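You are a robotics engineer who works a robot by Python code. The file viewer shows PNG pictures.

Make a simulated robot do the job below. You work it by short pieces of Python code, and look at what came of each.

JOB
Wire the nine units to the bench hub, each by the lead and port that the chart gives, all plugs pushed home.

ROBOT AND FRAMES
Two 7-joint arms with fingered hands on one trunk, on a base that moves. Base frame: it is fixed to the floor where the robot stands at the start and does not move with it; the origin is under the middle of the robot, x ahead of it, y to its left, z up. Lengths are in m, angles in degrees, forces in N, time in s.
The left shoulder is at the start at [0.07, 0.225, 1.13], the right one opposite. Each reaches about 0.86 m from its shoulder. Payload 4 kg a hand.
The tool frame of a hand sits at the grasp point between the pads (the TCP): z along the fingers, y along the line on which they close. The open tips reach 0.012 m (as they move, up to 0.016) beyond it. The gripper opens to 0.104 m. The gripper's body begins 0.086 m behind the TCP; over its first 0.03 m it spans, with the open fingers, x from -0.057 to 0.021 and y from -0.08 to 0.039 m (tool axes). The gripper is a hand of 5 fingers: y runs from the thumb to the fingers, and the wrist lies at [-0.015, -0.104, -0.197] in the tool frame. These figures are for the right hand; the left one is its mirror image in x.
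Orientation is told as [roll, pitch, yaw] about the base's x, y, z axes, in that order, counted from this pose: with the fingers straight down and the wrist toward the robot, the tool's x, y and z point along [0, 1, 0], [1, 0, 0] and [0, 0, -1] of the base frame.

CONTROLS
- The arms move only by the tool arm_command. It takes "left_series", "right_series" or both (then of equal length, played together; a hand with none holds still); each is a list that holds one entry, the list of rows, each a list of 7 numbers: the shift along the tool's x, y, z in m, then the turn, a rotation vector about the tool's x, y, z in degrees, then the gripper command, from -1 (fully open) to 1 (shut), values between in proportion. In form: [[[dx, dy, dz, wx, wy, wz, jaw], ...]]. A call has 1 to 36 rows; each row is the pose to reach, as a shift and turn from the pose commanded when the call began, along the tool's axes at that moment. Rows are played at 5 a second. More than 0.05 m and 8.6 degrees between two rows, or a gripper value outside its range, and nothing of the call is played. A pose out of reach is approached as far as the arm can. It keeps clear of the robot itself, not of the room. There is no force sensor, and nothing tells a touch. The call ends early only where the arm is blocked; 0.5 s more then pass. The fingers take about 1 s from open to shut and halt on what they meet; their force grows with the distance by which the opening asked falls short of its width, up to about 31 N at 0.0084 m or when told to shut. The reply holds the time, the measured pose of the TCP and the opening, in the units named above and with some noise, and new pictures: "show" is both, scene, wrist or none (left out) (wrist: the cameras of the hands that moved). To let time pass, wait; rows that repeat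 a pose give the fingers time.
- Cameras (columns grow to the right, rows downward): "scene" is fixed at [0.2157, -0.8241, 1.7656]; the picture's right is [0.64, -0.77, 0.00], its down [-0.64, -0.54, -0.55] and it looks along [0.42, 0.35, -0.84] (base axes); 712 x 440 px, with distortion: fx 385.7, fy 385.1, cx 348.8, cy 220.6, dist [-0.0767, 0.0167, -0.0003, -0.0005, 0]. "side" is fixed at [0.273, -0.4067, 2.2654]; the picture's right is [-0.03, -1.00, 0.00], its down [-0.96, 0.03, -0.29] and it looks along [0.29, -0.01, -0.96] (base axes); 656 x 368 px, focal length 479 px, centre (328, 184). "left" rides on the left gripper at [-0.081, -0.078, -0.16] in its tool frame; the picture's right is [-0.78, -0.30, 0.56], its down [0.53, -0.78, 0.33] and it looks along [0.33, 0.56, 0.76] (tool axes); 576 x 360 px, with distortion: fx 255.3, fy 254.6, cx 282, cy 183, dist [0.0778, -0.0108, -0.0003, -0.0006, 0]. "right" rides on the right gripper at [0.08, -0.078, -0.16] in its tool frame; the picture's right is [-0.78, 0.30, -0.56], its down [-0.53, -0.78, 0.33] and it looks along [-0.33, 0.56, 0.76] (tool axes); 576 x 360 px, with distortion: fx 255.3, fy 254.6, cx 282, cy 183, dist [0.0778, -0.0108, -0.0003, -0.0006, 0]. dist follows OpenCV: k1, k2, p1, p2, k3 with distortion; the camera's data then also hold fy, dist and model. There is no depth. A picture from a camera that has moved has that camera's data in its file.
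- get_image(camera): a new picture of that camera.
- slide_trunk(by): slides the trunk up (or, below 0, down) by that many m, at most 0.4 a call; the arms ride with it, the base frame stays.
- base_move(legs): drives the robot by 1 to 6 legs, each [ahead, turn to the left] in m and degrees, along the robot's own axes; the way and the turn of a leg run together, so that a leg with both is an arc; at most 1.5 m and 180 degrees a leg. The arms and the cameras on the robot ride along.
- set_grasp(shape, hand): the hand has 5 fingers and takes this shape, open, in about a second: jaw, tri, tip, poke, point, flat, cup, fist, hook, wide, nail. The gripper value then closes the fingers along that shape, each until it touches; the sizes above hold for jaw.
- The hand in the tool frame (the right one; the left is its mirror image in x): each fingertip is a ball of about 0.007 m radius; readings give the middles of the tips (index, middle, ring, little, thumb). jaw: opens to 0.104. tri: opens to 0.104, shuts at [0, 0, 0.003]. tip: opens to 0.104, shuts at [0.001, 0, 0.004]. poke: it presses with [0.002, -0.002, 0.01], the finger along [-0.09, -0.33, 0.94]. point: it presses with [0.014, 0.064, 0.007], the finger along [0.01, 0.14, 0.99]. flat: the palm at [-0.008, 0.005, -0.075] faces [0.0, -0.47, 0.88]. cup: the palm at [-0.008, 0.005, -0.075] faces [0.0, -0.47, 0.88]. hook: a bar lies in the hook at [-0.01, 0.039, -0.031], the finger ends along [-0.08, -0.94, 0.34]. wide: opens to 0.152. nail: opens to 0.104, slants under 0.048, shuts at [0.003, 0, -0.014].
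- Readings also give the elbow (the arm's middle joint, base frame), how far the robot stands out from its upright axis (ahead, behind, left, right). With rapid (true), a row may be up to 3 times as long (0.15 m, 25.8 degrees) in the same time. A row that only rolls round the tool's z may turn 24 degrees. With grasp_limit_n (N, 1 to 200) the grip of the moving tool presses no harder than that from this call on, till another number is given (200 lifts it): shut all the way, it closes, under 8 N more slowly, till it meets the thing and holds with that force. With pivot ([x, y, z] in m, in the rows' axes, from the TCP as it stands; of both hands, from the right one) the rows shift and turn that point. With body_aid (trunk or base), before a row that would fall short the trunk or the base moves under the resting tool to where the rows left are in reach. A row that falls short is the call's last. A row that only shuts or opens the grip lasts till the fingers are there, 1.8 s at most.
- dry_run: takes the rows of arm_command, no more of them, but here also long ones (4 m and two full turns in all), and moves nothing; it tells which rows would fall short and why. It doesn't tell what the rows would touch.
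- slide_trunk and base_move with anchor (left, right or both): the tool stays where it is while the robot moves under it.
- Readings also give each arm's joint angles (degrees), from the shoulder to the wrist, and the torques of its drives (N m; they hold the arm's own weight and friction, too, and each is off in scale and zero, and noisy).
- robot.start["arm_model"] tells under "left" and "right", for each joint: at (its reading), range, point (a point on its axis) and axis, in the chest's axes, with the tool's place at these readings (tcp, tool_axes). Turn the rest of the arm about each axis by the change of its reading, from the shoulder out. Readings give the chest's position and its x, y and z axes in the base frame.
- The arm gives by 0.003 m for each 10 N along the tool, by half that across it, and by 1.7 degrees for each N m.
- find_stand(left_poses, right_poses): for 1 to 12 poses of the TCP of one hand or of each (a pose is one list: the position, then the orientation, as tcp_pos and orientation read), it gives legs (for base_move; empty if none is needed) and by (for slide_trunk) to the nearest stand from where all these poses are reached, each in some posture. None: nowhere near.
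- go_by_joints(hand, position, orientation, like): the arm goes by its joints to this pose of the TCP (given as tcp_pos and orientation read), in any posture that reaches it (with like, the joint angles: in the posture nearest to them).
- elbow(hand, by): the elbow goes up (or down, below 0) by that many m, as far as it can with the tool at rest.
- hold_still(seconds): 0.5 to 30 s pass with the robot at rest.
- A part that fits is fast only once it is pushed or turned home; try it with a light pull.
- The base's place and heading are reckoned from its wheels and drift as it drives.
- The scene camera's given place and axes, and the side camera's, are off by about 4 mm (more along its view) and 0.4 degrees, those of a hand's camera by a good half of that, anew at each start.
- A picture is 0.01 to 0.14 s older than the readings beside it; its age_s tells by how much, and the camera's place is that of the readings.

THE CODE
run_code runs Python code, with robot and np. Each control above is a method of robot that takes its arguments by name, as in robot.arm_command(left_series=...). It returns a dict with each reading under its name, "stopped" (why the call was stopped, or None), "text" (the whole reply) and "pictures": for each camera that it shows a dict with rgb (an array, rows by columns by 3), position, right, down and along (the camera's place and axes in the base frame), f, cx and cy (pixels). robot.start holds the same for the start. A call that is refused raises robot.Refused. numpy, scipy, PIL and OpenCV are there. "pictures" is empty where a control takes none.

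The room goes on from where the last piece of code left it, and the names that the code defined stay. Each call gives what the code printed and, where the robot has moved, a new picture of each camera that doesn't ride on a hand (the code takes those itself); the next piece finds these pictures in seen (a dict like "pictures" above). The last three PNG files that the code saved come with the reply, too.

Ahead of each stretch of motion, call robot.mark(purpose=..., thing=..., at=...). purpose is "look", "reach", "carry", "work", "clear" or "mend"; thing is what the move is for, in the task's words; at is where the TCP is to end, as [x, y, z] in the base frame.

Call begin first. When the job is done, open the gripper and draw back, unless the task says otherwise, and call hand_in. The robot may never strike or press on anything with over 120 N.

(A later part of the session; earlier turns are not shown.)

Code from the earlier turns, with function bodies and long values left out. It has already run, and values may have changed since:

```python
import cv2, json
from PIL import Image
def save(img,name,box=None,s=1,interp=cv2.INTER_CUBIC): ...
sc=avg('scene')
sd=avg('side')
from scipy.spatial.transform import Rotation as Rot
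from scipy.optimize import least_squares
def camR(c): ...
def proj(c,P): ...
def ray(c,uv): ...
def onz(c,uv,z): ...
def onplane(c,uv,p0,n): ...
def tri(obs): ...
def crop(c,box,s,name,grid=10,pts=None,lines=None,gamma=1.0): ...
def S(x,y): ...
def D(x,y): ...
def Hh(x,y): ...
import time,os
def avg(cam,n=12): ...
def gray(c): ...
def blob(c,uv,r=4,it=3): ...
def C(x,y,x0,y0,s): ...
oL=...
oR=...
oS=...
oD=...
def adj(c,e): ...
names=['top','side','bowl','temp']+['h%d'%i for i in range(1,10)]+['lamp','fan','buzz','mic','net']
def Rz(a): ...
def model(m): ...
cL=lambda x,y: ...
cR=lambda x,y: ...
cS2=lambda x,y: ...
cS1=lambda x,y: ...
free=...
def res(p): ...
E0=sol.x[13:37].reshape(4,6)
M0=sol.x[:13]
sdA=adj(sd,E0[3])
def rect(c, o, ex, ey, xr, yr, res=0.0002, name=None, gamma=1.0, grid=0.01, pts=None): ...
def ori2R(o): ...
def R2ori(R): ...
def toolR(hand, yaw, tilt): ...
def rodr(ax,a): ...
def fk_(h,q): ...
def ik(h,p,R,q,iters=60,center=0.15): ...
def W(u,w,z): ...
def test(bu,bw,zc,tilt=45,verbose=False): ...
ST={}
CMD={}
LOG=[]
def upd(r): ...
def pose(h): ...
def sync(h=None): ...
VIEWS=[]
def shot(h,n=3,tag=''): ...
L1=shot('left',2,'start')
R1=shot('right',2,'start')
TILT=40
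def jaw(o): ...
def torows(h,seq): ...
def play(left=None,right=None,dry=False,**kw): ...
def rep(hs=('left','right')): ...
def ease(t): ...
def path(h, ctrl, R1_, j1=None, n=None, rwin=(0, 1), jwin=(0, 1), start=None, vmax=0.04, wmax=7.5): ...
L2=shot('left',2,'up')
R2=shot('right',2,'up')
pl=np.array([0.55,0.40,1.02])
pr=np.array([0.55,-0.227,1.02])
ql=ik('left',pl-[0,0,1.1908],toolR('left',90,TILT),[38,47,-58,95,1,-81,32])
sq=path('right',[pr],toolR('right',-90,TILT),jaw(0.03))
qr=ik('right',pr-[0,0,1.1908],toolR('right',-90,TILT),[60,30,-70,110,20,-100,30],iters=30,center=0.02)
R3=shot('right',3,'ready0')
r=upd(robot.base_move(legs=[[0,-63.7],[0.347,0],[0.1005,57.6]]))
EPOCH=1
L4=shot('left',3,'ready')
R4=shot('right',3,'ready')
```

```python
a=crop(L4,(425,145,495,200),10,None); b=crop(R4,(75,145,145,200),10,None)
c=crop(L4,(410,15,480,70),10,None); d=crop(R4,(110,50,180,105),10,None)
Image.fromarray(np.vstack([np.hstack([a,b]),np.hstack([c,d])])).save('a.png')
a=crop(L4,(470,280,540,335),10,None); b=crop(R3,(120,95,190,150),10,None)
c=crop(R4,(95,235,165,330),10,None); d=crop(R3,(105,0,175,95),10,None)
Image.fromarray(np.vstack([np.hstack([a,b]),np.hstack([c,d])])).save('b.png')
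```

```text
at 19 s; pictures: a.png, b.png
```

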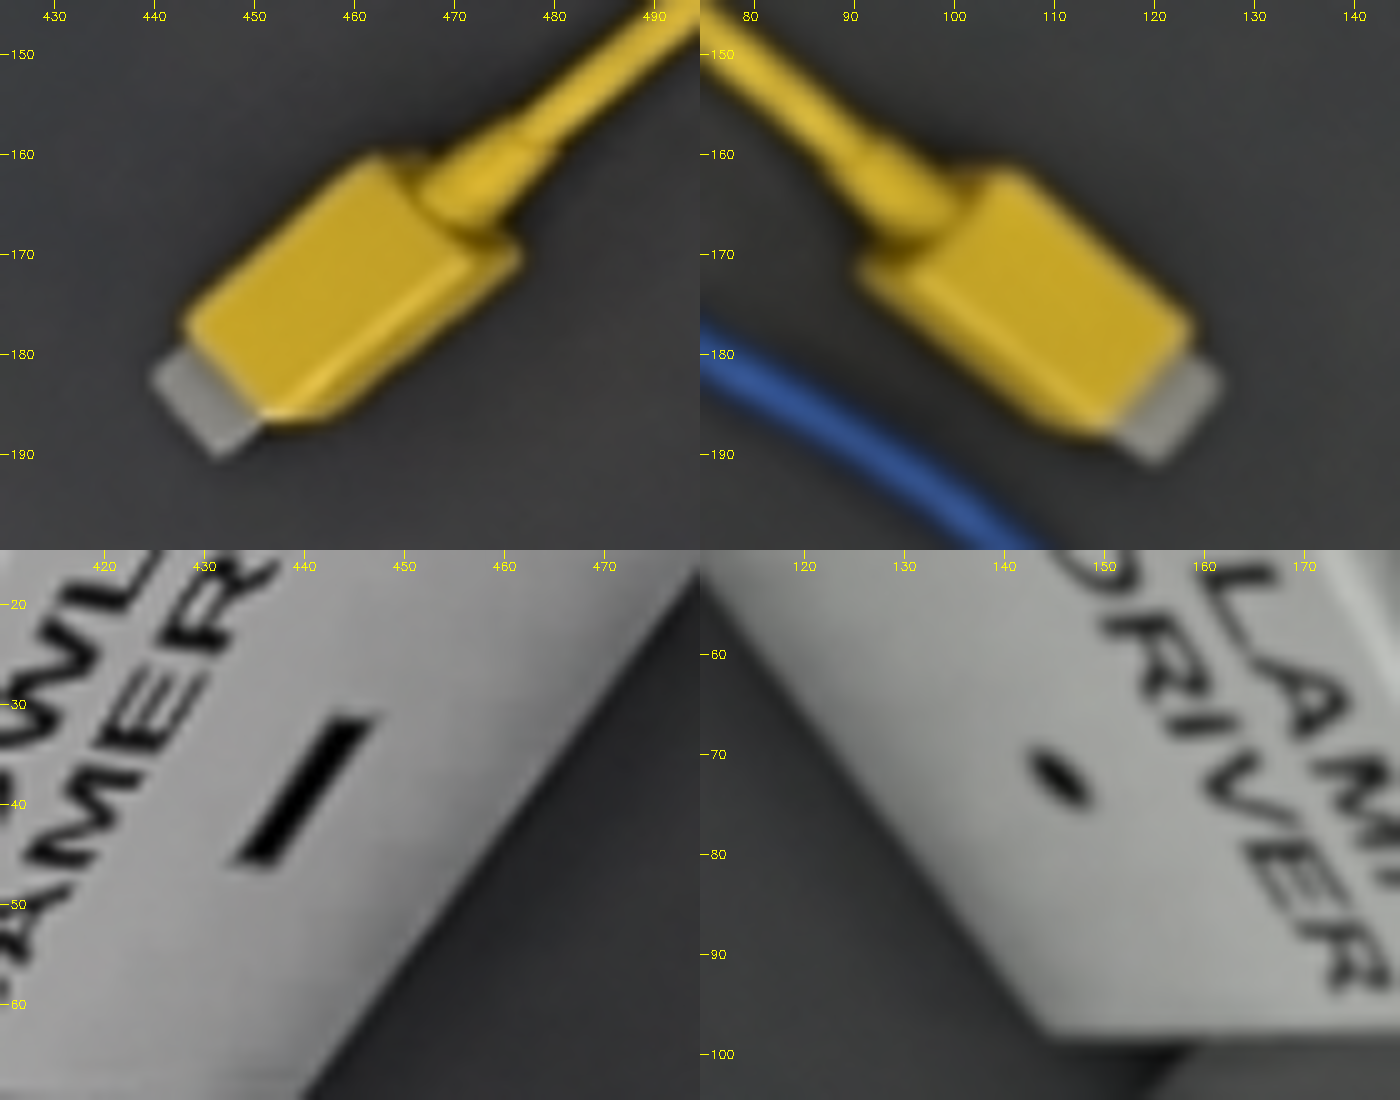

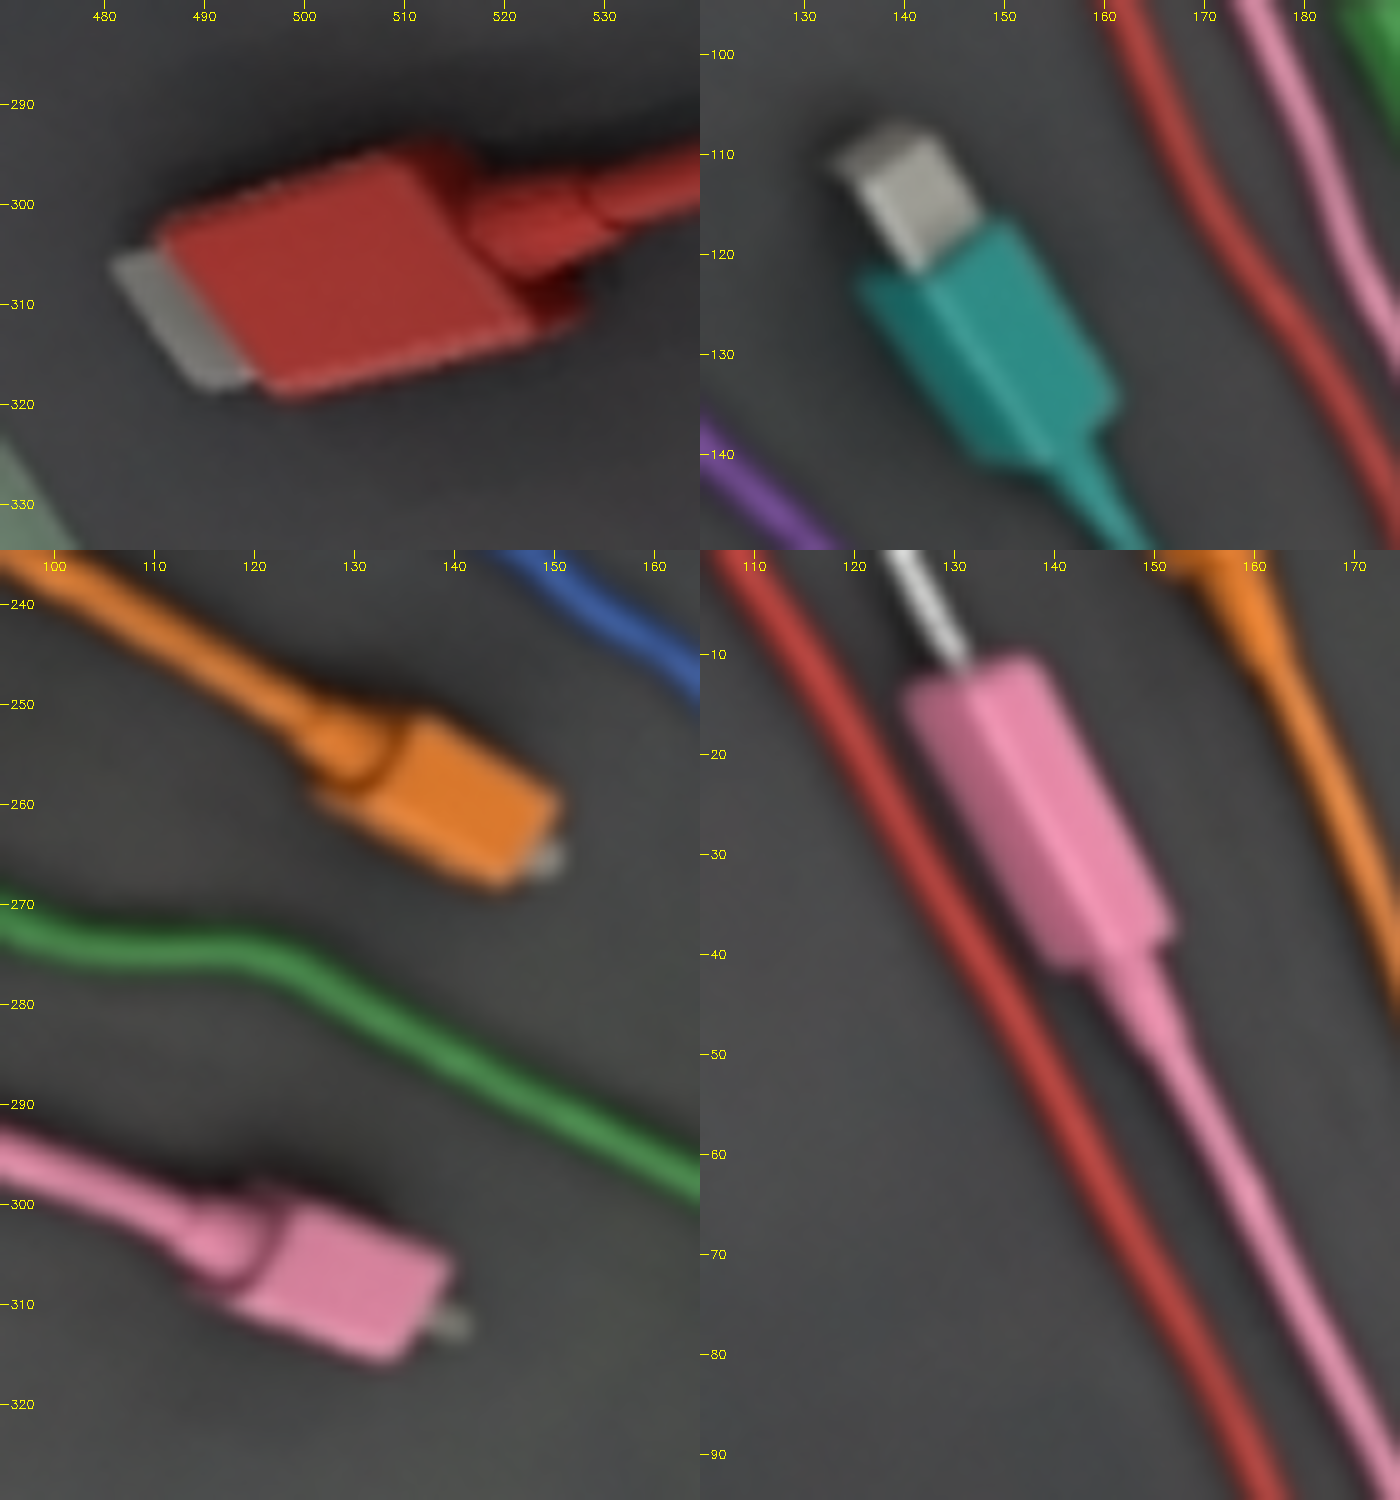

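```python
import scipy.ndimage as ndi
TYPE={'top':'usb','side':'usb','bowl':'usb','temp':'usb','h1':'usb','h2':'usb','h3':'usb','h4':'usb','h5':'dc','h6':'dc','h7':'jack','h8':'jack','h9':'rj','lamp':'dc','fan':'dc','buzz':'jack','mic':'jack','net':'rj'}
HOLE={'usb':(0.0135,0.0055),'dc':(0.0065,0.0065),'jack':(0.0045,0.0045),'rj':(0.013,0.009)}
CAL={'left':E0[0]*0,'right':E0[1]*0}; GEO=np.array([0.0306,0.0775,0.2,0.2,0.0,0.0])
BEN={0:M0[:4].copy(),1:M0[:4].copy()}
def sockets(b=None,g=None):
    b=BEN[EPOCH] if b is None else b; g=GEO if g is None else g
    hp,up,u0,u1,dx,dz=g; Rb=Rz(b[3]); B={}
    for i in range(9): B['h%d'%(i+1)]=[0,(4-i)*hp,0]
    for i,k in enumerate(['temp','bowl','side','top']): B[k]=[dx,u0+i*up,dz]
    for i,k in enumerate(['lamp','fan','buzz','mic','net']): B[k]=[dx,-u1-i*up,dz]
    return {k:b[:3]+Rb@np.array(v) for k,v in B.items()}
def cam(c,cal=None,e=None):
    # corrected camera: mount error (tool axes) and this reading's own error (base axes, about the TCP)
    if c['hand'] not in CAL: return c
    cal=CAL[c['hand']] if cal is None else cal; e=c.get('e',np.zeros(6)) if e is None else e
    tR=c['tR']; dR=Rot.from_rotvec(e[3:]).as_matrix()
    d=dict(c); d['position']=c['tp']+e[:3]+dR@(c['position']+tR@cal[:3]-c['tp'])
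    M=camR(c)@Rot.from_rotvec(tR@cal[3:]).as_matrix().T@dR.T
    d['right'],d['down'],d['along']=M; return d
def sample(c,Pp,img=None):
    uv=proj(c,Pp.reshape(-1,3)); img=gray(c) if img is None else img
    return ndi.map_coordinates(img,[uv[:,1],uv[:,0]],order=3,mode='nearest',prefilter=True).reshape(Pp.shape[:-1]),uv
def find_socket(c,k,search=0.004):
    cc=cam(c); b=BEN[c['epoch']]; p=sockets(b)[k]; l=Rz(b[3])[:,1]; n=Rz(b[3])[:,0]; up=np.array([0,0,1.])
    v=p-cc['position']; dist=np.linalg.norm(v)
    if v@cc['along']<0.55*dist or v@n<0.25*dist or dist>0.62: return None
    uv=proj(cc,p)[0]
    if not(8<uv[0]<568 and 8<uv[1]<352): return None
    hw,hh=HOLE[TYPE[k]]; res=0.00025; g=gray(c).astype(np.float32)
    def patch(p,aw,ah):
        A,Bv=np.meshgrid(np.arange(-round(aw/res),round(aw/res)+1)*res,np.arange(-round(ah/res),round(ah/res)+1)*res)
        u=proj(cc,(p+A[...,None]*l+Bv[...,None]*up).reshape(-1,3)).astype(np.float32)
        return cv2.remap(g,u[:,0].reshape(A.shape),u[:,1].reshape(A.shape),cv2.INTER_CUBIC),A,Bv
    px=dist/255; aw=hw/2+0.003+px/(v@n/dist)*0.7; ah=min(hh/2+0.0025+px,0.0065) if k[0]=='h' else hh/2+0.003+px
    I,A,Bv=patch(p,aw,ah)
    def tmpl(da,db,sa=px*0.9,sb=px*0.9):
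        from scipy.special import erf
        if TYPE[k] in('usb','rj'):
            return 0.25*(erf((A-da+hw/2)/sa/1.414)-erf((A-da-hw/2)/sa/1.414))*(erf((Bv-db+hh/2)/sb/1.414)-erf((Bv-db-hh/2)/sb/1.414))
        return 0.5*(1-erf((np.hypot(A-da,Bv-db)-hw/2)/sa/1.414))
    T=-tmpl(0,0).astype(np.float32); Ib,_,_=patch(p,aw+search,ah+search)
    cc_=cv2.matchTemplate(Ib,T,cv2.TM_CCOEFF_NORMED); iy,ix=np.unravel_index(cc_.argmax(),cc_.shape)
    if cc_.max()<0.6: return None
    p=p+(ix-(cc_.shape[1]-1)/2)*res*l+(iy-(cc_.shape[0]-1)/2)*res*up
    for it in range(4):
        I,A,Bv=patch(p,aw,ah); bg=np.percentile(I,80); mn=I.min()
        if bg<70 or bg-mn<0.2*bg: return None
        d=np.clip(bg-I-0.3*(bg-mn),0,None); lab,nn=ndi.label(d>0); kk=lab[lab.shape[0]//2,lab.shape[1]//2]
        if kk==0: return None
        m=lab==kk; d=d*m
        p=p+(d*A).sum()/d.sum()*l+(d*Bv).sum()/d.sum()*up
    if m[0].any() or m[-1].any() or m[:,0].any() or m[:,-1].any(): return None
    rgb=cv2.getRectSubPix(c['rgb'].astype(np.float32),(7,7),tuple(map(float,proj(cc,p)[0])))
    if (rgb.max(2)-rgb.min(2)).max()>28: return None
    return proj(cc,p)[0]
def detect(c,search=0.004,only=None):
    c['obs']={}
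    for k in (only or names):
        o=find_socket(c,k,search)
        if o is not None: c['obs'][k]=o
    return c['obs']
def bench_res(c):
    cc=cam(c); b=BEN[c['epoch']]; B=sockets(b); Rb=Rz(b[3])
    return {k:np.round((Rb.T@(onplane(cc,uv,B[k],Rb[:,0])[0]-B[k]))[1:]*1000,2).tolist() for k,uv in c['obs'].items()}
# seed epoch 1 by hand-read socket pixels
H2=lambda x,y:np.array([(x+.5)/2-.5,(y+.5)/2-.5])
L4['obs']={'bowl':H2(880,78),'side':H2(788,213),'top':H2(727,303)}
R4['obs']={'lamp':H2(292,146),'fan':H2(369,257),'buzz':H2(421,335),'mic':H2(459,393),'net':H2(488,436)}
R3['obs']={'temp':H2(485,20),'h1':H2(511,116),'h2':H2(520,148),'h3':H2(527,177),'h4':H2(534,204),'h9':H2(562,313)}
L1['obs']={k:v for k,v in oL.items() if '_' not in k};R1['obs']={k:v for k,v in oR.items() if '_' not in k}
from scipy.sparse import lil_matrix
def BA(views=None,verbose=True,fixgeo=False):
    global GEO
    V=[c for c in (views or VIEWS) if c.get('obs')]; eps=sorted({c['epoch'] for c in V}|{0})
    ng=12+6+4*len(eps)+12
    def un(x):
        cal={'left':x[:6],'right':x[6:12]}; g=x[12:18]; ben={e:x[18+4*i:22+4*i] for i,e in enumerate(eps)}
        return cal,g,ben,x[ng-12:ng].reshape(2,6),x[ng:].reshape(-1,6)
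    def vres(c,cal,B,e):
        ks=list(c['obs']); return np.concatenate([((proj(cam(c,cal[c['hand']],e),[B[k] for k in ks])-np.array([c['obs'][k] for k in ks]))/0.12).ravel(),e[:3]/0.0005,e[3:]/0.0025])
    def gres(x):
        cal,g,ben,Ef,E=un(x); B=sockets(ben[0],g); r=[]
        for h in cal: r+=[cal[h][:3]/0.0025,cal[h][3:]/0.004]
        for cf,o,e in((sc,oS,Ef[0]),(sd,oD,Ef[1])):
            ks=[k for k in o if '_' not in k]; r+=[((proj(adj(cf,e),[B[k] for k in ks])-np.array([o[k] for k in ks]))/0.2).ravel(),e[:3]/0.005,e[3:]/0.007]
        for e in eps[1:]: r+=[(ben[e]-ben[0])/[0.02,0.02,0.0005,2]]
        r.append(g[4:]/0.0005)
        return np.concatenate(r)
    def res(x):
        cal,g,ben,Ef,E=un(x); Bs={e:sockets(ben[e],g) for e in eps}
        return np.concatenate([gres(x)]+[vres(c,cal,Bs[c['epoch']],e) for c,e in zip(V,E)])
    x0=np.concatenate([CAL['left'],CAL['right'],GEO]+[BEN[e] for e in eps]+[E0[2],E0[3]]+[c.get('e',np.zeros(6)) for c in V])
    n0=len(gres(x0)); nr=len(res(x0))
    def jac(x):
        f=res(x); J=np.zeros((nr,len(x))); d=1e-6
        for i in range(ng):
            y=x.copy(); y[i]+=d; J[:,i]=(res(y)-f)/d
        for j in range(6):
            y=x.copy(); y[ng+j::6]+=d; df=(res(y)-f)/d; a=n0
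            for i,c in enumerate(V):
                m=2*len(c['obs'])+6; J[a:a+m,ng+6*i+j]=df[a:a+m]; a+=m
        return J
    s=least_squares(res,x0,jac=jac,x_scale='jac',loss='soft_l1',f_scale=2.0,max_nfev=25)
    cal,g,ben,Ef,E=un(s.x); CAL.update({k:v.copy() for k,v in cal.items()}); GEO=g.copy(); BEN.update({k:v.copy() for k,v in ben.items()})
    for c,e in zip(V,E): c['e']=e.copy()
    sg=np.sqrt(np.diag(np.linalg.inv(s.jac.T@s.jac)))
    if verbose:
        print('views',len(V),'rms',round(float(np.sqrt(np.mean(s.fun**2))),2))
        for i,h in enumerate(cal): print(h,np.round(cal[h]*1000,2),'+-',np.round(sg[6*i:6*i+6]*1000,2))
        print('geo',np.round(g*1000,2))
        for i,e in enumerate(eps): print('bench',e,ben[e],'+-',sg[18+4*i:22+4*i])
    return Ef
Ef=BA()
for it in range(2):
    for c in (L1,R1,L2,R2,R3,L4,R4): detect(c)
    Ef=BA()
for c in (L1,R1,L2,R2,R3,L4,R4): print(c['hand'],c['tag'],np.round(c.get('e',np.zeros(6))*1000,1),bench_res(c))
```

```text
views 5 rms 0.86
left [ 1.03 -0.74  1.29  1.05  0.41  0.35] +- [1.75 1.97 1.59 2.93 2.27 2.87]
right [-4.84  1.37  3.41  2.08 -4.21  0.58] +- [1.95 1.97 1.66 2.72 2.15 2.8 ]
geo [ 30.87  77.87 200.48 201.94  -0.02  -0.29]
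bench 0 [ 0.9145 -0.4066  0.8338 -6.1727] +- [0.0027 0.0017 0.0018 0.171 ]
bench 1 [ 0.9132 -0.4256  0.8338 -6.7458] +- [0.0022 0.0015 0.0017 0.1203]
views 3 rms 0.59
left [ 1.7  -0.47  2.07  0.99  0.72 -0.33] +- [2.07 2.08 2.39 3.73 3.13 3.48]
right [-4.17  0.62  2.01  0.92 -5.12  1.93] +- [2.31 2.02 2.09 3.41 2.54 3.26]
geo [ 30.83  77.72 200.13 201.57  -0.12   0.02]
bench 0 [ 0.9135 -0.4052  0.8344 -6.0117] +- [0.0035 0.0027 0.0028 0.2401]
bench 1 [ 0.9129 -0.424   0.8344 -6.7897] +- [0.0023 0.0022 0.0028 0.1856]
views 3 rms 0.59
left [ 1.7  -0.47  2.06  1.    0.73 -0.34] +- [2.07 2.08 2.39 3.73 3.13 3.48]
right [-4.16  0.62  2.01  0.92 -5.13  1.94] +- [2.31 2.02 2.09 3.41 2.54 3.26]
geo [ 30.83  77.72 200.13 201.57  -0.12   0.02]
bench 0 [ 0.9135 -0.4052  0.8344 -6.0113] +- [0.0035 0.0027 0.0028 0.2401]
bench 1 [ 0.9128 -0.4239  0.8344 -6.79  ] +- [0.0023 0.0021 0.0028 0.1856]
left start [ 0.   0.1  0.   0.5 -0.5 -0.2] {}
right start [-0.1  0.1 -0.1  2.7  1.5  0.7] {}
left up [0. 0. 0. 0. 0. 0.] {}
right up [0. 0. 0. 0. 0. 0.] {}
right ready0 [ 0.  -0.1 -0.   0.5  0.1 -0.4] {'temp': [-0.02, -0.03], 'h1': [0.03, -0.01], 'h2': [0.05, 0.0], 'h3': [0.12, 0.06], 'h4': [0.01, 0.07], 'h5': [-0.22, -0.07]}
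left ready [-0.   0.1 -0.   0.2  0.1  0.1] {'top': [0.05, 0.01], 'side': [-0.04, -0.0], 'bowl': [0.0, 0.0]}
right ready [ 0.  -0.1  0.1 -2.  -0.  -0.3] {'lamp': [0.01, -0.01], 'fan': [0.04, 0.06], 'buzz': [-0.08, 0.02], 'mic': [-0.21, -0.08], 'net': [0.27, -0.02]}
at 19 s; pictures: none, as the robot has not moved
```

```python
import inspect
src='''
'''
L1['obs']={k:blob(L1,v,4) for k,v in oL.items() if '_' not in k};R1['obs']={k:v for k,v in oR.items() if '_' not in k}
for c in (L2,R2):
    cc=cam(c); B=sockets(BEN[0]); c['obs']={}
    for k in names:
        uv=proj(cc,B[k])[0]
        if 8<uv[0]<568 and 6<uv[1]<352 and k not in('fan','buzz','mic','net'):
            try:
                b=blob(c,uv,3); b2=blob(c,b,3)
                if np.linalg.norm(b-uv)<2.5 and np.linalg.norm(b-b2)<0.1: c['obs'][k]=b
            except Exception as e: pass
Ef=BA()
for c in (L1,R1,L2,R2,R3,L4,R4): print(c['hand'],c['tag'],np.round(c.get('e',np.zeros(6))*1000,1),bench_res(c))
def ball(cc,p,r=0.007):
    v=p-cc['position']; v/=np.linalg.norm(v); a=np.cross(v,[0,0,1.]); a/=np.linalg.norm(a); b=np.cross(v,a)
    t=np.linspace(0,2*np.pi,40); return proj(cc,p+r*(np.cos(t)[:,None]*a+np.sin(t)[:,None]*b))
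def toolw(c,pt):
    e=c.get('e',np.zeros(6)); return c['tp']+e[:3]+Rot.from_rotvec(e[3:]).as_matrix()@c['tR']@np.array(pt)
ims=[]
for c in (L4,R4):
    row=[]
    for i in (0,4):
        p=toolw(c,c['tips'][i]); uv=proj(cam(c),p)[0].astype(int)
        row.append(crop(c,(uv[0]-30,uv[1]-25,uv[0]+30,uv[1]+25),10,None,lines=[ball(cam(c),p)],gamma=0.6))
    ims.append(np.hstack(row))
Image.fromarray(np.vstack(ims)).save('a.png')
```

```text
views 7 rms 0.67
left [ 0.41 -0.6   2.35  2.24  1.89 -0.87] +- [1.67 1.94 1.51 2.86 2.04 2.73]
right [-5.01  0.88  2.73  2.02 -3.22 -0.26] +- [1.8  1.91 1.45 2.51 1.84 2.53]
geo [ 30.89  77.77 200.13 201.95  -0.04  -0.  ]
bench 0 [ 0.9142 -0.406   0.8332 -6.1509] +- [0.0026 0.0015 0.0015 0.1571]
bench 1 [ 0.9126 -0.4243  0.8333 -6.7469] +- [0.0021 0.0015 0.0015 0.1102]
left start [ 0.3  0.  -0.  -0.1 -1.8 -0.9] {'top': [0.4, -0.07], 'side': [-0.02, 0.01], 'bowl': [-0.09, -0.01], 'temp': [0.02, -0.05], 'h1': [-0.21, -0.04], 'h2': [0.02, -0.08], 'h3': [0.08, 0.02], 'h4': [-0.17, 0.07], 'h5': [0.14, 0.02]}
right start [-0.1  0.  -0.2  1.9  3.1  0.8] {'h1': [-0.36, 0.07], 'h2': [0.08, -0.13], 'h3': [0.16, 0.0], 'h4': [0.17, 0.08], 'h5': [0.09, 0.2], 'h6': [0.05, 0.04], 'h7': [0.02, -0.27], 'h8': [-0.09, -0.07], 'h9': [-0.03, 0.0], 'lamp': [-0.14, 0.19]}
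left up [-0.3 -0.   0.1  1.2  2.3  1.2] {'top': [-0.2, 0.07], 'side': [-0.15, 0.13], 'bowl': [-0.22, 0.02], 'temp': [-0.08, 0.01], 'h1': [-0.22, -0.06], 'h2': [1.01, 0.14], 'h3': [0.73, 0.2], 'h4': [0.14, 0.02], 'h5': [-0.31, 0.03], 'h6': [-0.16, 0.03]}
right up [-0.   0.   0.1 -0.1 -1.4  1.1] {'temp': [-0.04, -0.07], 'h1': [0.11, 0.07], 'h2': [-0.05, 0.05], 'h3': [-0.2, 0.15], 'h4': [0.07, 0.08], 'h5': [0.01, -0.14], 'h6': [0.12, -0.14], 'h7': [-0.11, -0.02], 'h9': [0.02, 0.06], 'lamp': [0.09, -0.08]}
right ready0 [ 0.2 -0.1  0.   0.3 -1.4 -0.8] {'temp': [0.11, -0.06], 'h1': [-0.14, -0.01], 'h2': [-0.06, -0.0], 'h3': [0.07, 0.06], 'h4': [0.04, 0.07], 'h5': [-0.1, -0.07]}
left ready [ 0.   0.1 -0.1 -0.2  0.2  0.1] {'top': [0.07, 0.02], 'side': [-0.05, 0.0], 'bowl': [0.0, -0.0]}
right ready [-0.  -0.1  0.1 -3.2  0.2 -0. ] {'lamp': [0.02, -0.0], 'fan': [0.01, 0.06], 'buzz': [-0.1, 0.01], 'mic': [-0.21, -0.1], 'net': [0.32, -0.05]}
at 19 s; pictures: a.png
```

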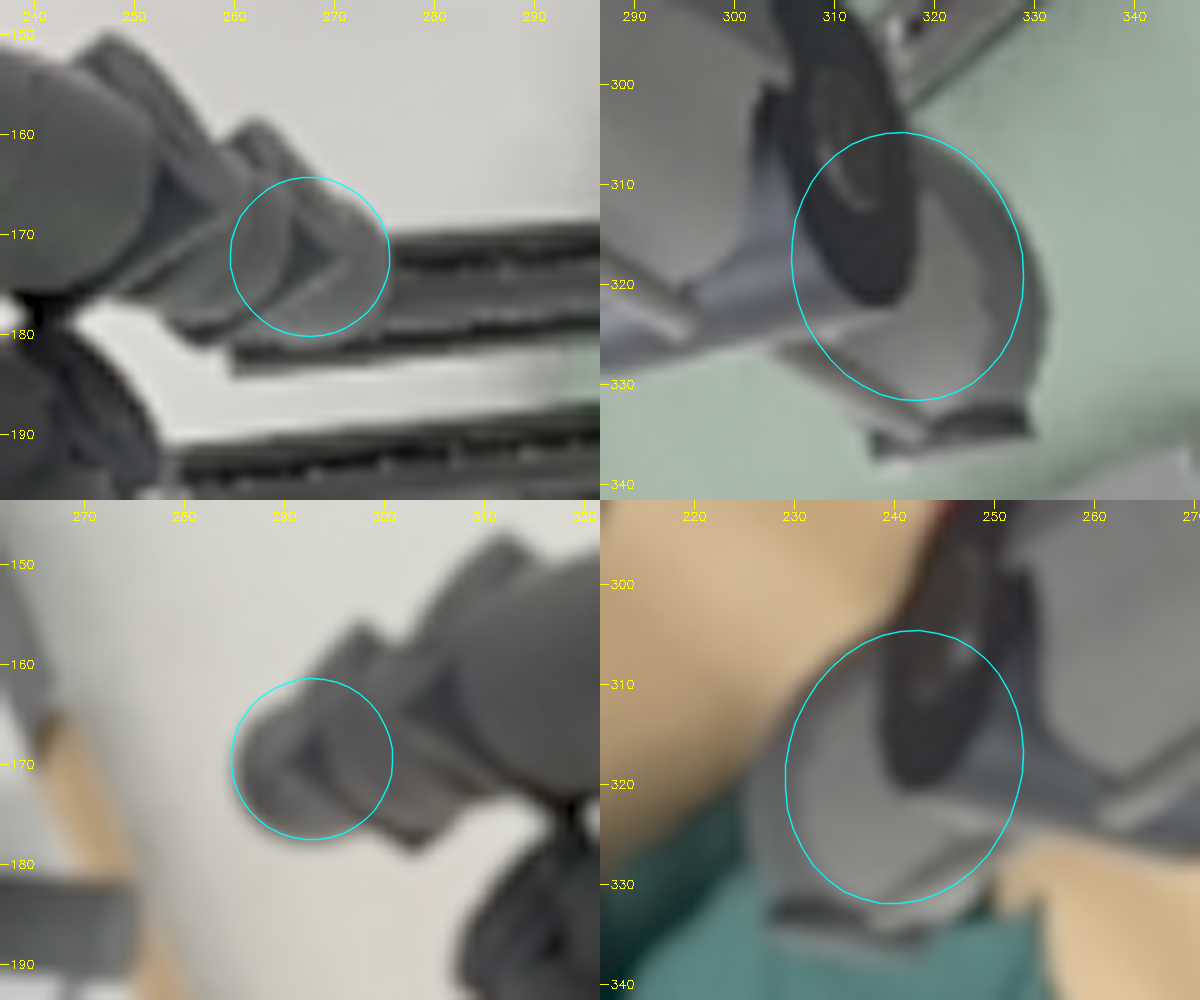

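```python
from scipy.spatial import ConvexHull
def b2w(p,ep=None): b=BEN[EPOCH if ep is None else ep]; return b[:3]+np.array(p)@Rz(b[3]).T
def w2b(p,ep=None): b=BEN[EPOCH if ep is None else ep]; return (np.array(p)-b[:3])@Rz(b[3])
def Rb(ep=None): return Rz(BEN[EPOCH if ep is None else ep][3])
def SB(k): return sockets(np.zeros(4))[k]
def bcam(c,e=None):
    if c['hand'] in CAL: cc=cam(c,e=e); ep=c['epoch']
    else: cc=adj(c,Ef[0 if c['hand']=='scene' else 1]); ep=0
    d=dict(cc); d['position']=w2b(cc['position'],ep); d['right'],d['down'],d['along']=camR(cc)@Rb(ep); return d
# dims: body length, width, height, edge radius, tip length, tip width, tip height
DIM={'usb':np.array([26,15,10,1.2,10,12,4.5])/1000,'dc':np.array([26,12,12,1.2,9.5,5.5,5.5])/1000,'jack':np.array([26,11,11,1.2,14,3.5,3.5])/1000,'rj':np.array([26,15,13,1.2,13,11.5,8])/1000}
COL={'yellow':'usb','blue':'usb','green':'usb','red':'usb','orange':'dc','purple':'dc','pink':'jack','white':'jack','teal':'rj'}
RGB={'yellow':(200,165,40),'blue':(45,85,165),'green':(55,130,60),'red':(170,55,50),'orange':(215,115,45),'purple':(110,60,150),'pink':(215,125,160),'white':(200,200,195),'teal':(45,135,130)}
_i=np.arange(40); _z=1-(_i+.5)/40; _ph=_i*2.39996; _oct=np.abs(np.stack([np.sqrt(1-_z*_z)*np.cos(_ph),np.sqrt(1-_z*_z)*np.sin(_ph),_z],1))[::2]
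_oct=np.vstack([_oct,np.eye(3),[[.7071,.7071,0],[.7071,0,.7071],[0,.7071,.7071]]])
_sg=np.array([[a,b,c] for a in(-1,1) for b in(-1,1) for c in(-1,1)],float)
def clouds(t,d):
    L,Wd,H,r,tl,tw,th=d
    body=((_sg*(np.array([L,Wd,H])/2-r))[:,None,:]+_sg[:,None,:]*_oct[None]*r).reshape(-1,3)-[L/2,0,0]
    a=np.linspace(0,2*np.pi,24,endpoint=False); ring=lambda x,r:np.stack([x+0*a,r*np.cos(a),r*np.sin(a)],1)
    if t in('usb','rj'): tip=_sg*np.array([tl,tw,th])/2+[tl/2,0,0]
    else: tip=np.vstack([ring(0,tw/2),ring(tl,tw/2)])
    cone=np.vstack([ring(-L,0.0042),ring(-L-0.011,0.0029)])
    cab=np.vstack([ring(-L-0.011,0.003),ring(-L-0.04,0.005)])
    return {'body':body,'tip':tip,'cone':cone,'cable':cab}
def inhull(hull,uv,m=0.0): return (uv@hull.equations[:,:2].T+hull.equations[:,2]).max(1)<m
def chan(c,col,part):
    key=('ch',col if part=='body' else 'g'); c.setdefault('cache',{})
    if key not in c['cache']:
        im=c['rgb'].astype(np.float32)
        if part=='body' and col!='white':
            v=np.array(RGB[col],float); v-=v.mean(); v/=np.linalg.norm(v); g=im@v
        else: g=im.mean(2)
        c['cache'][key]=ndi.spline_filter(g.astype(np.float64),3)
    return c['cache'][key]
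def edges(c,cb,col,p,R,d,rng=2.5,parts=('body','tip'),block=None):
    t=COL[col]; cl=clouds(t,d); UV={k:proj(cb,v@R.T+p) for k,v in cl.items()}; HL={k:ConvexHull(v) for k,v in UV.items()}
    front=((cb['position']-p)@R[:,0])>0; out=[]
    for part in parts:
        uv=UV[part]; hv=HL[part].vertices; nx=np.roll(hv,-1); seg=np.linalg.norm(uv[nx]-uv[hv],axis=1); cum=np.concatenate([[0],np.cumsum(seg)])
        s=np.arange(0.3,cum[-1],0.8); i=np.searchsorted(cum,s,side='right')-1; f=(s-cum[i])/seg[i]; a=hv[i]; b=nx[i]
        q=uv[a]*(1-f[:,None])+uv[b]*f[:,None]; tg=(uv[b]-uv[a])/seg[i][:,None]; nn=np.stack([tg[:,1],-tg[:,0]],1)
        ok=(q[:,0]>3)&(q[:,0]<c['rgb'].shape[1]-4)&(q[:,1]>3)&(q[:,1]<c['rgb'].shape[0]-4)
        ok&=(np.minimum(s-cum[i],cum[i+1]-s)>0.5)&(seg[i]>1.5)
        if part=='body':
            ok&=~inhull(HL['cone'],q,1.5)&~inhull(HL['cable'],q,1.0)
            if front or col=='white': ok&=~inhull(HL['tip'],q,1.0)
        else: ok&=~inhull(HL['body'],q,1.3)
        if block is not None: ok&=~block(q)
        if not ok.any(): continue
        q,nn,a,b,f=q[ok],nn[ok],a[ok],b[ok],f[ok]
        ts=np.arange(-rng-0.5,rng+0.51,0.25); xy=q[:,None,:]+ts[None,:,None]*nn[:,None,:]
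        pr=ndi.map_coordinates(chan(c,col,part),[xy[...,1],xy[...,0]],order=3,prefilter=False,mode='nearest')
        g=(pr[:,:-4]-pr[:,4:]); tt=ts[2:-2]
        if part=='tip' or col=='white': g=np.abs(g)
        k=(g*np.exp(-0.5*(tt/(rng*1.0))**2)).argmax(1)
        for j in range(len(q)):
            kk=k[j]
            while 0<kk<len(tt)-1 and max(g[j,kk-1],g[j,kk+1])>g[j,kk]: kk+=1 if g[j,kk+1]>g[j,kk-1] else -1
            if kk in(0,len(tt)-1) or g[j,kk]<(7 if part=='body' else 9): continue
            y0,y1,y2=g[j,kk-1:kk+2]; o=tt[kk]+0.25*0.5*(y0-y2)/(y0-2*y1+y2-1e-9)
            out.append((part,a[j],b[j],f[j],q[j]+o*nn[j],nn[j],min(1,y1/25)))
    return out
def edge_res(cb,t,p,R,d,E,bias=0):
    cl=clouds(t,d); r=[]
    for part in('body','tip'):
        e=[x for x in E if x[0]==part]
        if not e: continue
        uv=proj(cb,cl[part]@R.T+p); a=np.array([x[1] for x in e]);b=np.array([x[2] for x in e]);f=np.array([x[3] for x in e])[:,None]
        r.append((((uv[a]*(1-f)+uv[b]*f-np.array([x[4] for x in e]))*np.array([x[5] for x in e])).sum(1)+bias)*np.array([x[6] for x in e]))
    return np.concatenate(r) if r else np.zeros(0)
def show_fit(c,cb,col,p,R,E=None,half=(32,24),s=8,gamma=0.8,extra=None,d=None):
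    cl=clouds(COL[col],DIM[COL[col]] if d is None else d); ls=[]
    for k in('body','tip'):
        uv=proj(cb,cl[k]@R.T+p); h=ConvexHull(uv).vertices; ls.append(uv[np.r_[h,h[0]]])
    ctr=proj(cb,p-0.005*R[:,0])[0]; H_,W_=c['rgb'].shape[:2]
    x0=int(np.clip(ctr[0]-half[0],0,W_-2*half[0])); y0=int(np.clip(ctr[1]-half[1],0,H_-2*half[1]))
    return crop(c,(x0,y0,x0+2*half[0],y0+2*half[1]),s,None,grid=0,lines=ls+(extra or []),pts=[x[4] for x in E[::2]] if E else None,gamma=gamma)
def tile(ims,ncol,name):
    h=max(i.shape[0] for i in ims); w=max(i.shape[1] for i in ims)
    ims=[np.pad(i,((0,h-i.shape[0]),(0,w-i.shape[1]),(0,0))) for i in ims]
    while len(ims)%ncol: ims.append(np.zeros_like(ims[0]))
    Image.fromarray(np.vstack([np.hstack(ims[i:i+ncol]) for i in range(0,len(ims),ncol)])).save(name)
ZT=-0.030
def colmask(c,col):
    im=c['rgb'].astype(np.float32); v=np.array(RGB[col],float)
    if col=='white': return (im.min(2)>135)&(im.max(2)-im.min(2)<25)
    v-=v.mean(); v/=np.linalg.norm(v); ch=im-im.mean(2,keepdims=True); n=np.linalg.norm(ch,axis=2)
    return (ch@v>0.96*n)&(n>22)
def seed(c,col,xy,yaw,rad=0.012):
    # slide the body's outline over the colour mask
    cb=bcam(c); t=COL[col]; d=DIM[t]; m=cv2.GaussianBlur(colmask(c,col).astype(np.float32),(0,0),0.7); best=(-1,)
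    g=np.array([[x,y,z] for x in np.linspace(-d[0]+.002,-.002,7) for y in np.linspace(-d[1]/2+.001,d[1]/2-.001,4) for z in(-d[2]/2+.002,d[2]/2)])
    for dy in(-8,0,8):
        R=Rz(yaw+dy); sh=np.array([[a,b,0] for a in np.arange(-rad,rad+1e-9,0.0012) for b in np.arange(-rad,rad+1e-9,0.0012)])+[xy[0],xy[1],ZT+d[2]/2]
        uv=proj(cb,(sh[:,None,:]+(g@R.T)[None]).reshape(-1,3)); v=ndi.map_coordinates(m,[uv[:,1],uv[:,0]],order=1).reshape(len(sh),-1).mean(1)
        w=v>v.max()-0.015
        if v.max()>best[0]+0.01 or (dy==0 and v.max()>best[0]-0.01): best=(v.max(),sh[w].mean(0),yaw+dy)
    return best
PL={}
old=lambda p:(np.array(p)-M0[:3])@Rz(M0[3])
for col,a,b in(('yellow','yelL','yelR'),('blue','bluL',None),('green','grnL',None),('red','redL','redR'),('orange','orgL','orgR'),('pink','pnkL','pnkR'),('teal','tealL',None),('purple','purL','purR'),('white','whtL',None)):
    for e,k,sg in(('L',a,1),('R',b,-1)):
        if k: q=old(onz(sdA,free[k]['D'],0.814)[0])
        else: q=old(onz(sdA,{'blue':D(1256,687),'green':D(1243,749),'teal':D(1229,877),'white':D(1056,975)}[col],0.814)[0])
        PL[col,e]=np.array([q[0],q[1]+sg*0.013,90*sg]); print(col,e,PL[col,e])
ims=[]
for c,col,e in((L4,'yellow','L'),(R4,'yellow','R'),(L4,'red','L'),(R4,'orange','R'),(R4,'pink','R'),(R3,'teal','L')):
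    sc_,p,yw=seed(c,col,PL[col,e],PL[col,e][2]); print(col,e,sc_,p,yw)
    E=edges(c,bcam(c),col,p,Rz(yw),DIM[COL[col]]); ims.append(show_fit(c,bcam(c),col,p,Rz(yw),E,s=7))
tile(ims,3,'a.png')
```

```text
yellow L [-0.1042  0.38   90.    ]
yellow R [ -0.1012  -0.2748 -90.    ]
blue L [-0.1305  0.1331 90.    ]
blue R [ -0.1276  -0.5205 -90.    ]
green L [-0.1805  0.1438 90.    ]
green R [ -0.1801  -0.5098 -90.    ]
red L [-0.2237  0.4357 90.    ]
red R [ -0.2286  -0.2188 -90.    ]
orange L [-0.1581  0.2779 90.    ]
orange R [ -0.1566  -0.3761 -90.    ]
pink L [-0.204   0.2493 90.    ]
pink R [ -0.2057  -0.4052 -90.    ]
teal L [-0.2718  0.1575 90.    ]
teal R [ -0.2846  -0.4981 -90.    ]
purple L [-0.283   0.4021 90.    ]
purple R [ -0.3367  -0.2493 -90.    ]
white L [-0.3671  0.2903 90.    ]
white R [ -0.3717  -0.366  -90.    ]
yellow L 0.9961129 [-0.1047  0.3791 -0.025 ] 90.0
yellow R 0.9987698 [-0.1018 -0.2736 -0.025 ] -90.0
red L 0.9985488 [-0.2245  0.4339 -0.025 ] 90.0
orange R 0.9965219 [-0.1563 -0.3746 -0.024 ] -90.0
pink R 0.9927341 [-0.2059 -0.403  -0.0245] -90.0
teal L 0.9677978 [-0.2747  0.1565 -0.0235] 90.0
at 19 s; pictures: a.png
```

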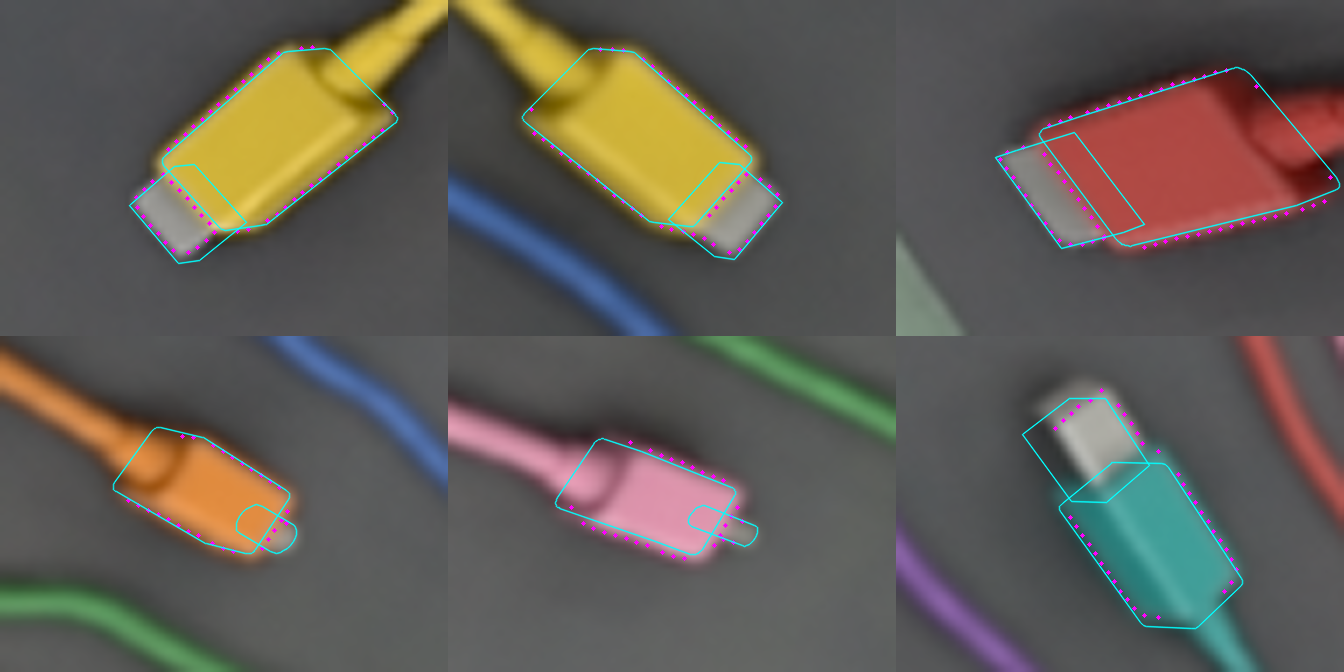

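```python
def gather(views,keys=None,thr=0.9,rad=0.006):
    G=[]
    for c in views:
        cb=bcam(c)
        for (col,e),q in PL.items():
            if keys and (col,e) not in keys: continue
            p=np.array([q[0],q[1],ZT+0.005]); v=p-cb['position']
            if v@cb['along']<0.55*np.linalg.norm(v) or np.linalg.norm(v)>0.65: continue
            uv=proj(cb,p)[0]
            if not(15<uv[0]<561 and 12<uv[1]<348): continue
            s_,pp,yw=seed(c,col,q,q[2],rad)
            if s_>thr: G.append((c,col,e,pp))
    return G
def fit_lying(G,fitdims=False,iters=4,verbose=True):
    global ZT
    keys=sorted({(col,e) for _,col,e,_ in G}); T=['usb','dc','jack','rj']
    x=np.concatenate([[ZT]]+[DIM[t] for t in T]+[PL[k] for k in keys]+[np.zeros(2*len(G))]); D0=x[:29].copy(); nk=len(keys)
    cbs=[bcam(g[0]) for g in G]
    def un(x): return x[0],dict(zip(T,x[1:29].reshape(4,7))),dict(zip(keys,x[29:29+3*nk].reshape(-1,3))),x[29+3*nk:].reshape(-1,2)
    def st(x,i):
        zt,Dm,Q,off=un(x); c,col,e,_=G[i]; d=Dm[COL[col]]; q=Q[col,e]; cb=dict(cbs[i]); cb['cx']=cb['cx']+off[i,0]; cb['cy']=cb['cy']+off[i,1]
        return cb,np.array([q[0],q[1],zt+d[2]/2]),Rz(q[2]),d
    sig=np.array([0.002]+[0.003,0.003,0.003,0.0005,0.003,0.002,0.002]*4) if fitdims else np.full(29,1e-6)
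    for it in range(iters):
        EE=[]
        for i,g in enumerate(G):
            cb,p,R,d=st(x,i); EE.append(edges(g[0],cb,g[1],p,R,d,2.5 if it<2 else 1.5))
        def ri(x,i):
            cb,p,R,d=st(x,i); return np.concatenate([edge_res(cb,COL[G[i][1]],p,R,d,EE[i])/0.3,un(x)[3][i]/0.25])
        for gn in range(3):
            Js=[];rs=[]
            for i,g in enumerate(G):
                r0=ri(x,i); J=np.zeros((len(r0),len(x))); ti=T.index(COL[g[1]]); ki=keys.index((g[1],g[2]))
                for j in ([0]+list(range(1+7*ti,8+7*ti)) if fitdims else [])+list(range(29+3*ki,32+3*ki))+[29+3*nk+2*i,30+3*nk+2*i]:
                    y=x.copy(); y[j]+=1e-6; J[:,j]=(ri(y,i)-r0)/1e-6
                w=1/np.sqrt(1+(r0/(3 if it<1 else 1.5))**2); w[-2:]=1; Js.append(J*w[:,None]); rs.append(r0*w)
            J=np.zeros((29,len(x))); J[:,:29]=np.diag(1/sig); Js.append(J); rs.append((x[:29]-D0)/sig)
            if fitdims:
                for ti in(1,2):
                    for a,b,s_ in((5,6,1e-5),(1,2,0.001)):
                        J=np.zeros((1,len(x))); J[0,1+7*ti+a]=1/s_; J[0,1+7*ti+b]=-1/s_; Js.append(J); rs.append(J@x)
            J=np.vstack(Js); r=np.concatenate(rs); Hs=J.T@J+1e-3*np.eye(len(x)); x=x-np.linalg.solve(Hs,J.T@r)
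    sg=np.sqrt(np.diag(np.linalg.inv(Hs))); zt,Dm,Q,off=un(x)
    if fitdims:
        ZT=zt; DIM.update({k:v.copy() for k,v in Dm.items()}); print('ZT',zt,sg[0])
        for t in T: print(t,np.round(DIM[t]*1000,2),'+-',np.round(un(sg)[1][t]*1000,2))
    PL.update({k:v.copy() for k,v in Q.items()})
    if verbose:
        for k in keys: print(k,np.round(PL[k]*[1000,1000,1],1),'+-',np.round(un(sg)[2][k]*[1000,1000,1],1),sum(1 for g in G if g[1:3]==k))
    return [show_fit(G[i][0],*st(x,i)[:1],G[i][1],*st(x,i)[1:3],EE[i],s=5,d=st(x,i)[3]) for i in range(len(G))],off
G=gather([L1,R1,L2,R2,R3,L4,R4]); print(len(G))
for k in PL:
    pp=[g[3] for g in G if g[1:3]==k]
    if pp: PL[k][:2]=np.median(pp,0)[:2]
t=time.time(); ims,off=fit_lying(G,True); print(time.time()-t, np.abs(off).max())
tile(ims[-16:],4,'a.png')
```

```text
30
ZT -0.029952768948926373 0.0003179552830891991
usb [26.97 15.66  9.63  1.35  9.32 12.12  2.11] +- [0.18 0.07 0.28 0.22 0.13 0.14 0.26]
dc [26.51 11.84 11.23  1.24  9.52  4.77  4.77] +- [1.1  0.17 0.5  0.4  3.   0.26 0.26]
jack [26.57 12.4  11.36  1.67 13.99  3.06  3.06] +- [2.81 0.15 0.49 0.4  3.   0.11 0.11]
rj [24.13 15.22 13.09  1.59 12.6  10.86  4.26] +- [0.47 0.4  0.55 0.47 0.31 0.43 0.7 ]
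('blue', 'L') [-131.2  134.4   88.9] +- [0.5 0.4 0.5] 2
('blue', 'R') [-127.3 -521.1  -88.2] +- [0.5 1.  1. ] 1
('green', 'L') [-179.9  146.2   88.1] +- [0.4 0.2 0.4] 4
('green', 'R') [-180.2 -509.   -90.2] +- [0.4 0.9 1.1] 1
('orange', 'L') [-158.   279.1   90.4] +- [0.5 0.4 0.6] 2
('orange', 'R') [-156.2 -376.7  -89.6] +- [0.3 0.7 0.4] 1
('pink', 'L') [-205.3  251.8   90.2] +- [0.4 0.2 0.3] 3
('pink', 'R') [-206.1 -405.   -89.9] +- [0.3 0.7 0.3] 1
('purple', 'R') [-339.3 -250.1  -94.9] +- [0.4 0.6 0.8] 3
('red', 'L') [-224.6  435.5   89.6] +- [0.2 0.4 0.2] 2
('red', 'R') [-228.8 -219.5  -88.6] +- [0.6 0.7 1.1] 2
('teal', 'L') [-272.1  156.9   84.6] +- [0.3 0.3 0.3] 5
('yellow', 'L') [-103.9  380.3   89.5] +- [0.3 0.3 0.3] 2
('yellow', 'R') [-101.3 -274.6  -88.6] +- [0.3 0.4 0.3] 1
5.960075616836548 0.6541962602563148
at 19 s; pictures: a.png
```

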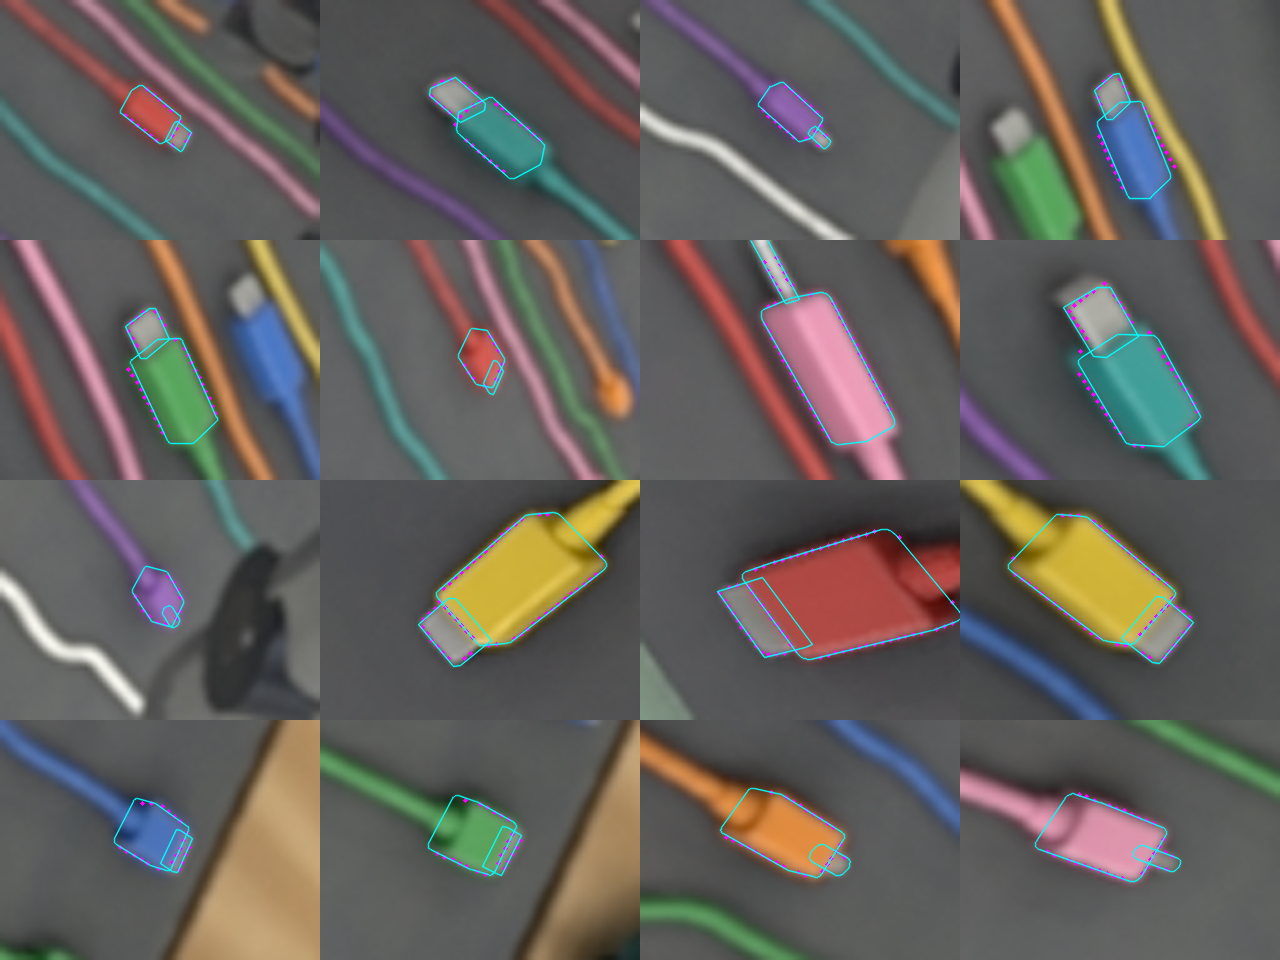

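```python
ZT=-0.030
DIM={'usb':np.array([27,15.8,9.8,1.4,9.8,12,4.0])/1000,'dc':np.array([26.5,12,11.8,1.4,9.5,5,5])/1000,'jack':np.array([26.5,12.2,11.8,1.5,14,3.3,3.3])/1000,'rj':np.array([26,15.6,13.6,1.5,12.6,11.2,7.5])/1000}
PIN={'left':np.array([-0.0005,0,0.003]),'right':np.array([0.0007,0,0.003])}
BACK=0.0195; HAND={'L':'left','R':'right'}
def tool_at(h,pb,yaw,tilt=None):
    # tool pose (base frame) that puts the pinch at bench point pb with the plug heading yaw
    R=Rb()@toolR(h,yaw,TILT if tilt is None else tilt); return b2w(pb)-R@PIN[h],R
def grasp_pose(col,e,up=0.0,back=0.0,tilt=None,side=0.0):
    q=PL[col,e]; pb=np.array([q[0],q[1],ZT+0.0066+up])-Rz(q[2])@np.array([BACK+back,-side,0]); return tool_at(HAND[e],pb,q[2],tilt)
def both(fn,**kw):
    sq={h:fn(h,None) for h in('left','right')}; n=max(len(s) for s in sq.values()); return {h:fn(h,n) for h in('left','right')}
T_={HAND[e]:grasp_pose('yellow',e,0.028) for e in 'LR'}
sq=both(lambda h,n:path(h,[T_[h][0]+[0,0,0.06],T_[h][0]],T_[h][1],jaw(0.028),n=n or 8,jwin=(0,0.75)))
d=play(**sq,dry=True)
if 'short' not in d['text']:
    robot.mark(purpose='reach',thing='yellow lead, both plugs',at=T_['left'][0].tolist())
    play(**sq)
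    L5=shot('left',3,'hov');R5=shot('right',3,'hov')
    save(L5['rgb'],'a.png',None,2);save(R5['rgb'],'b.png',None,2)
```

```text
DRY 8 every row is in reach
left fingertips at the last pose, as now bent (base frame): [[0.908, -0.063, 0.839], [0.844, -0.078, 0.883], [0.841, -0.071, 0.899], [0.842, -0.065, 0.911], [0.791, -0.047, 0.839]]
right fingertips at the last pose, as now bent (base frame): [[0.84, -0.67, 0.838], [0.78, -0.641, 0.882], [0.777, -0.647, 0.898], [0.775, -0.652, 0.911], [0.722, -0.66, 0.838]]
left t 21.0 p [ 0.8516 -0.0573  0.8383] err mm [ 0.19 -2.   -2.17] deg [-0.09  0.11  0.08] open 0.0257 idx [-0.7 18.7  2.6] thb [ -0.3 -21.1   3.3] q [50, 51, -70, 98, 12, -80, 39]
right t 21.0 p [ 0.781  -0.6636  0.839 ] err mm [-0.65  0.73 -1.6 ] deg [0.11 0.09 0.02] open 0.0274 idx [ 0.6 18.1  2.6] thb [ -0.3 -20.    2.1] q [62, 31, -86, 95, 15, -95, 51]
at 21 s; pictures: scene, side, a.png, b.png
```

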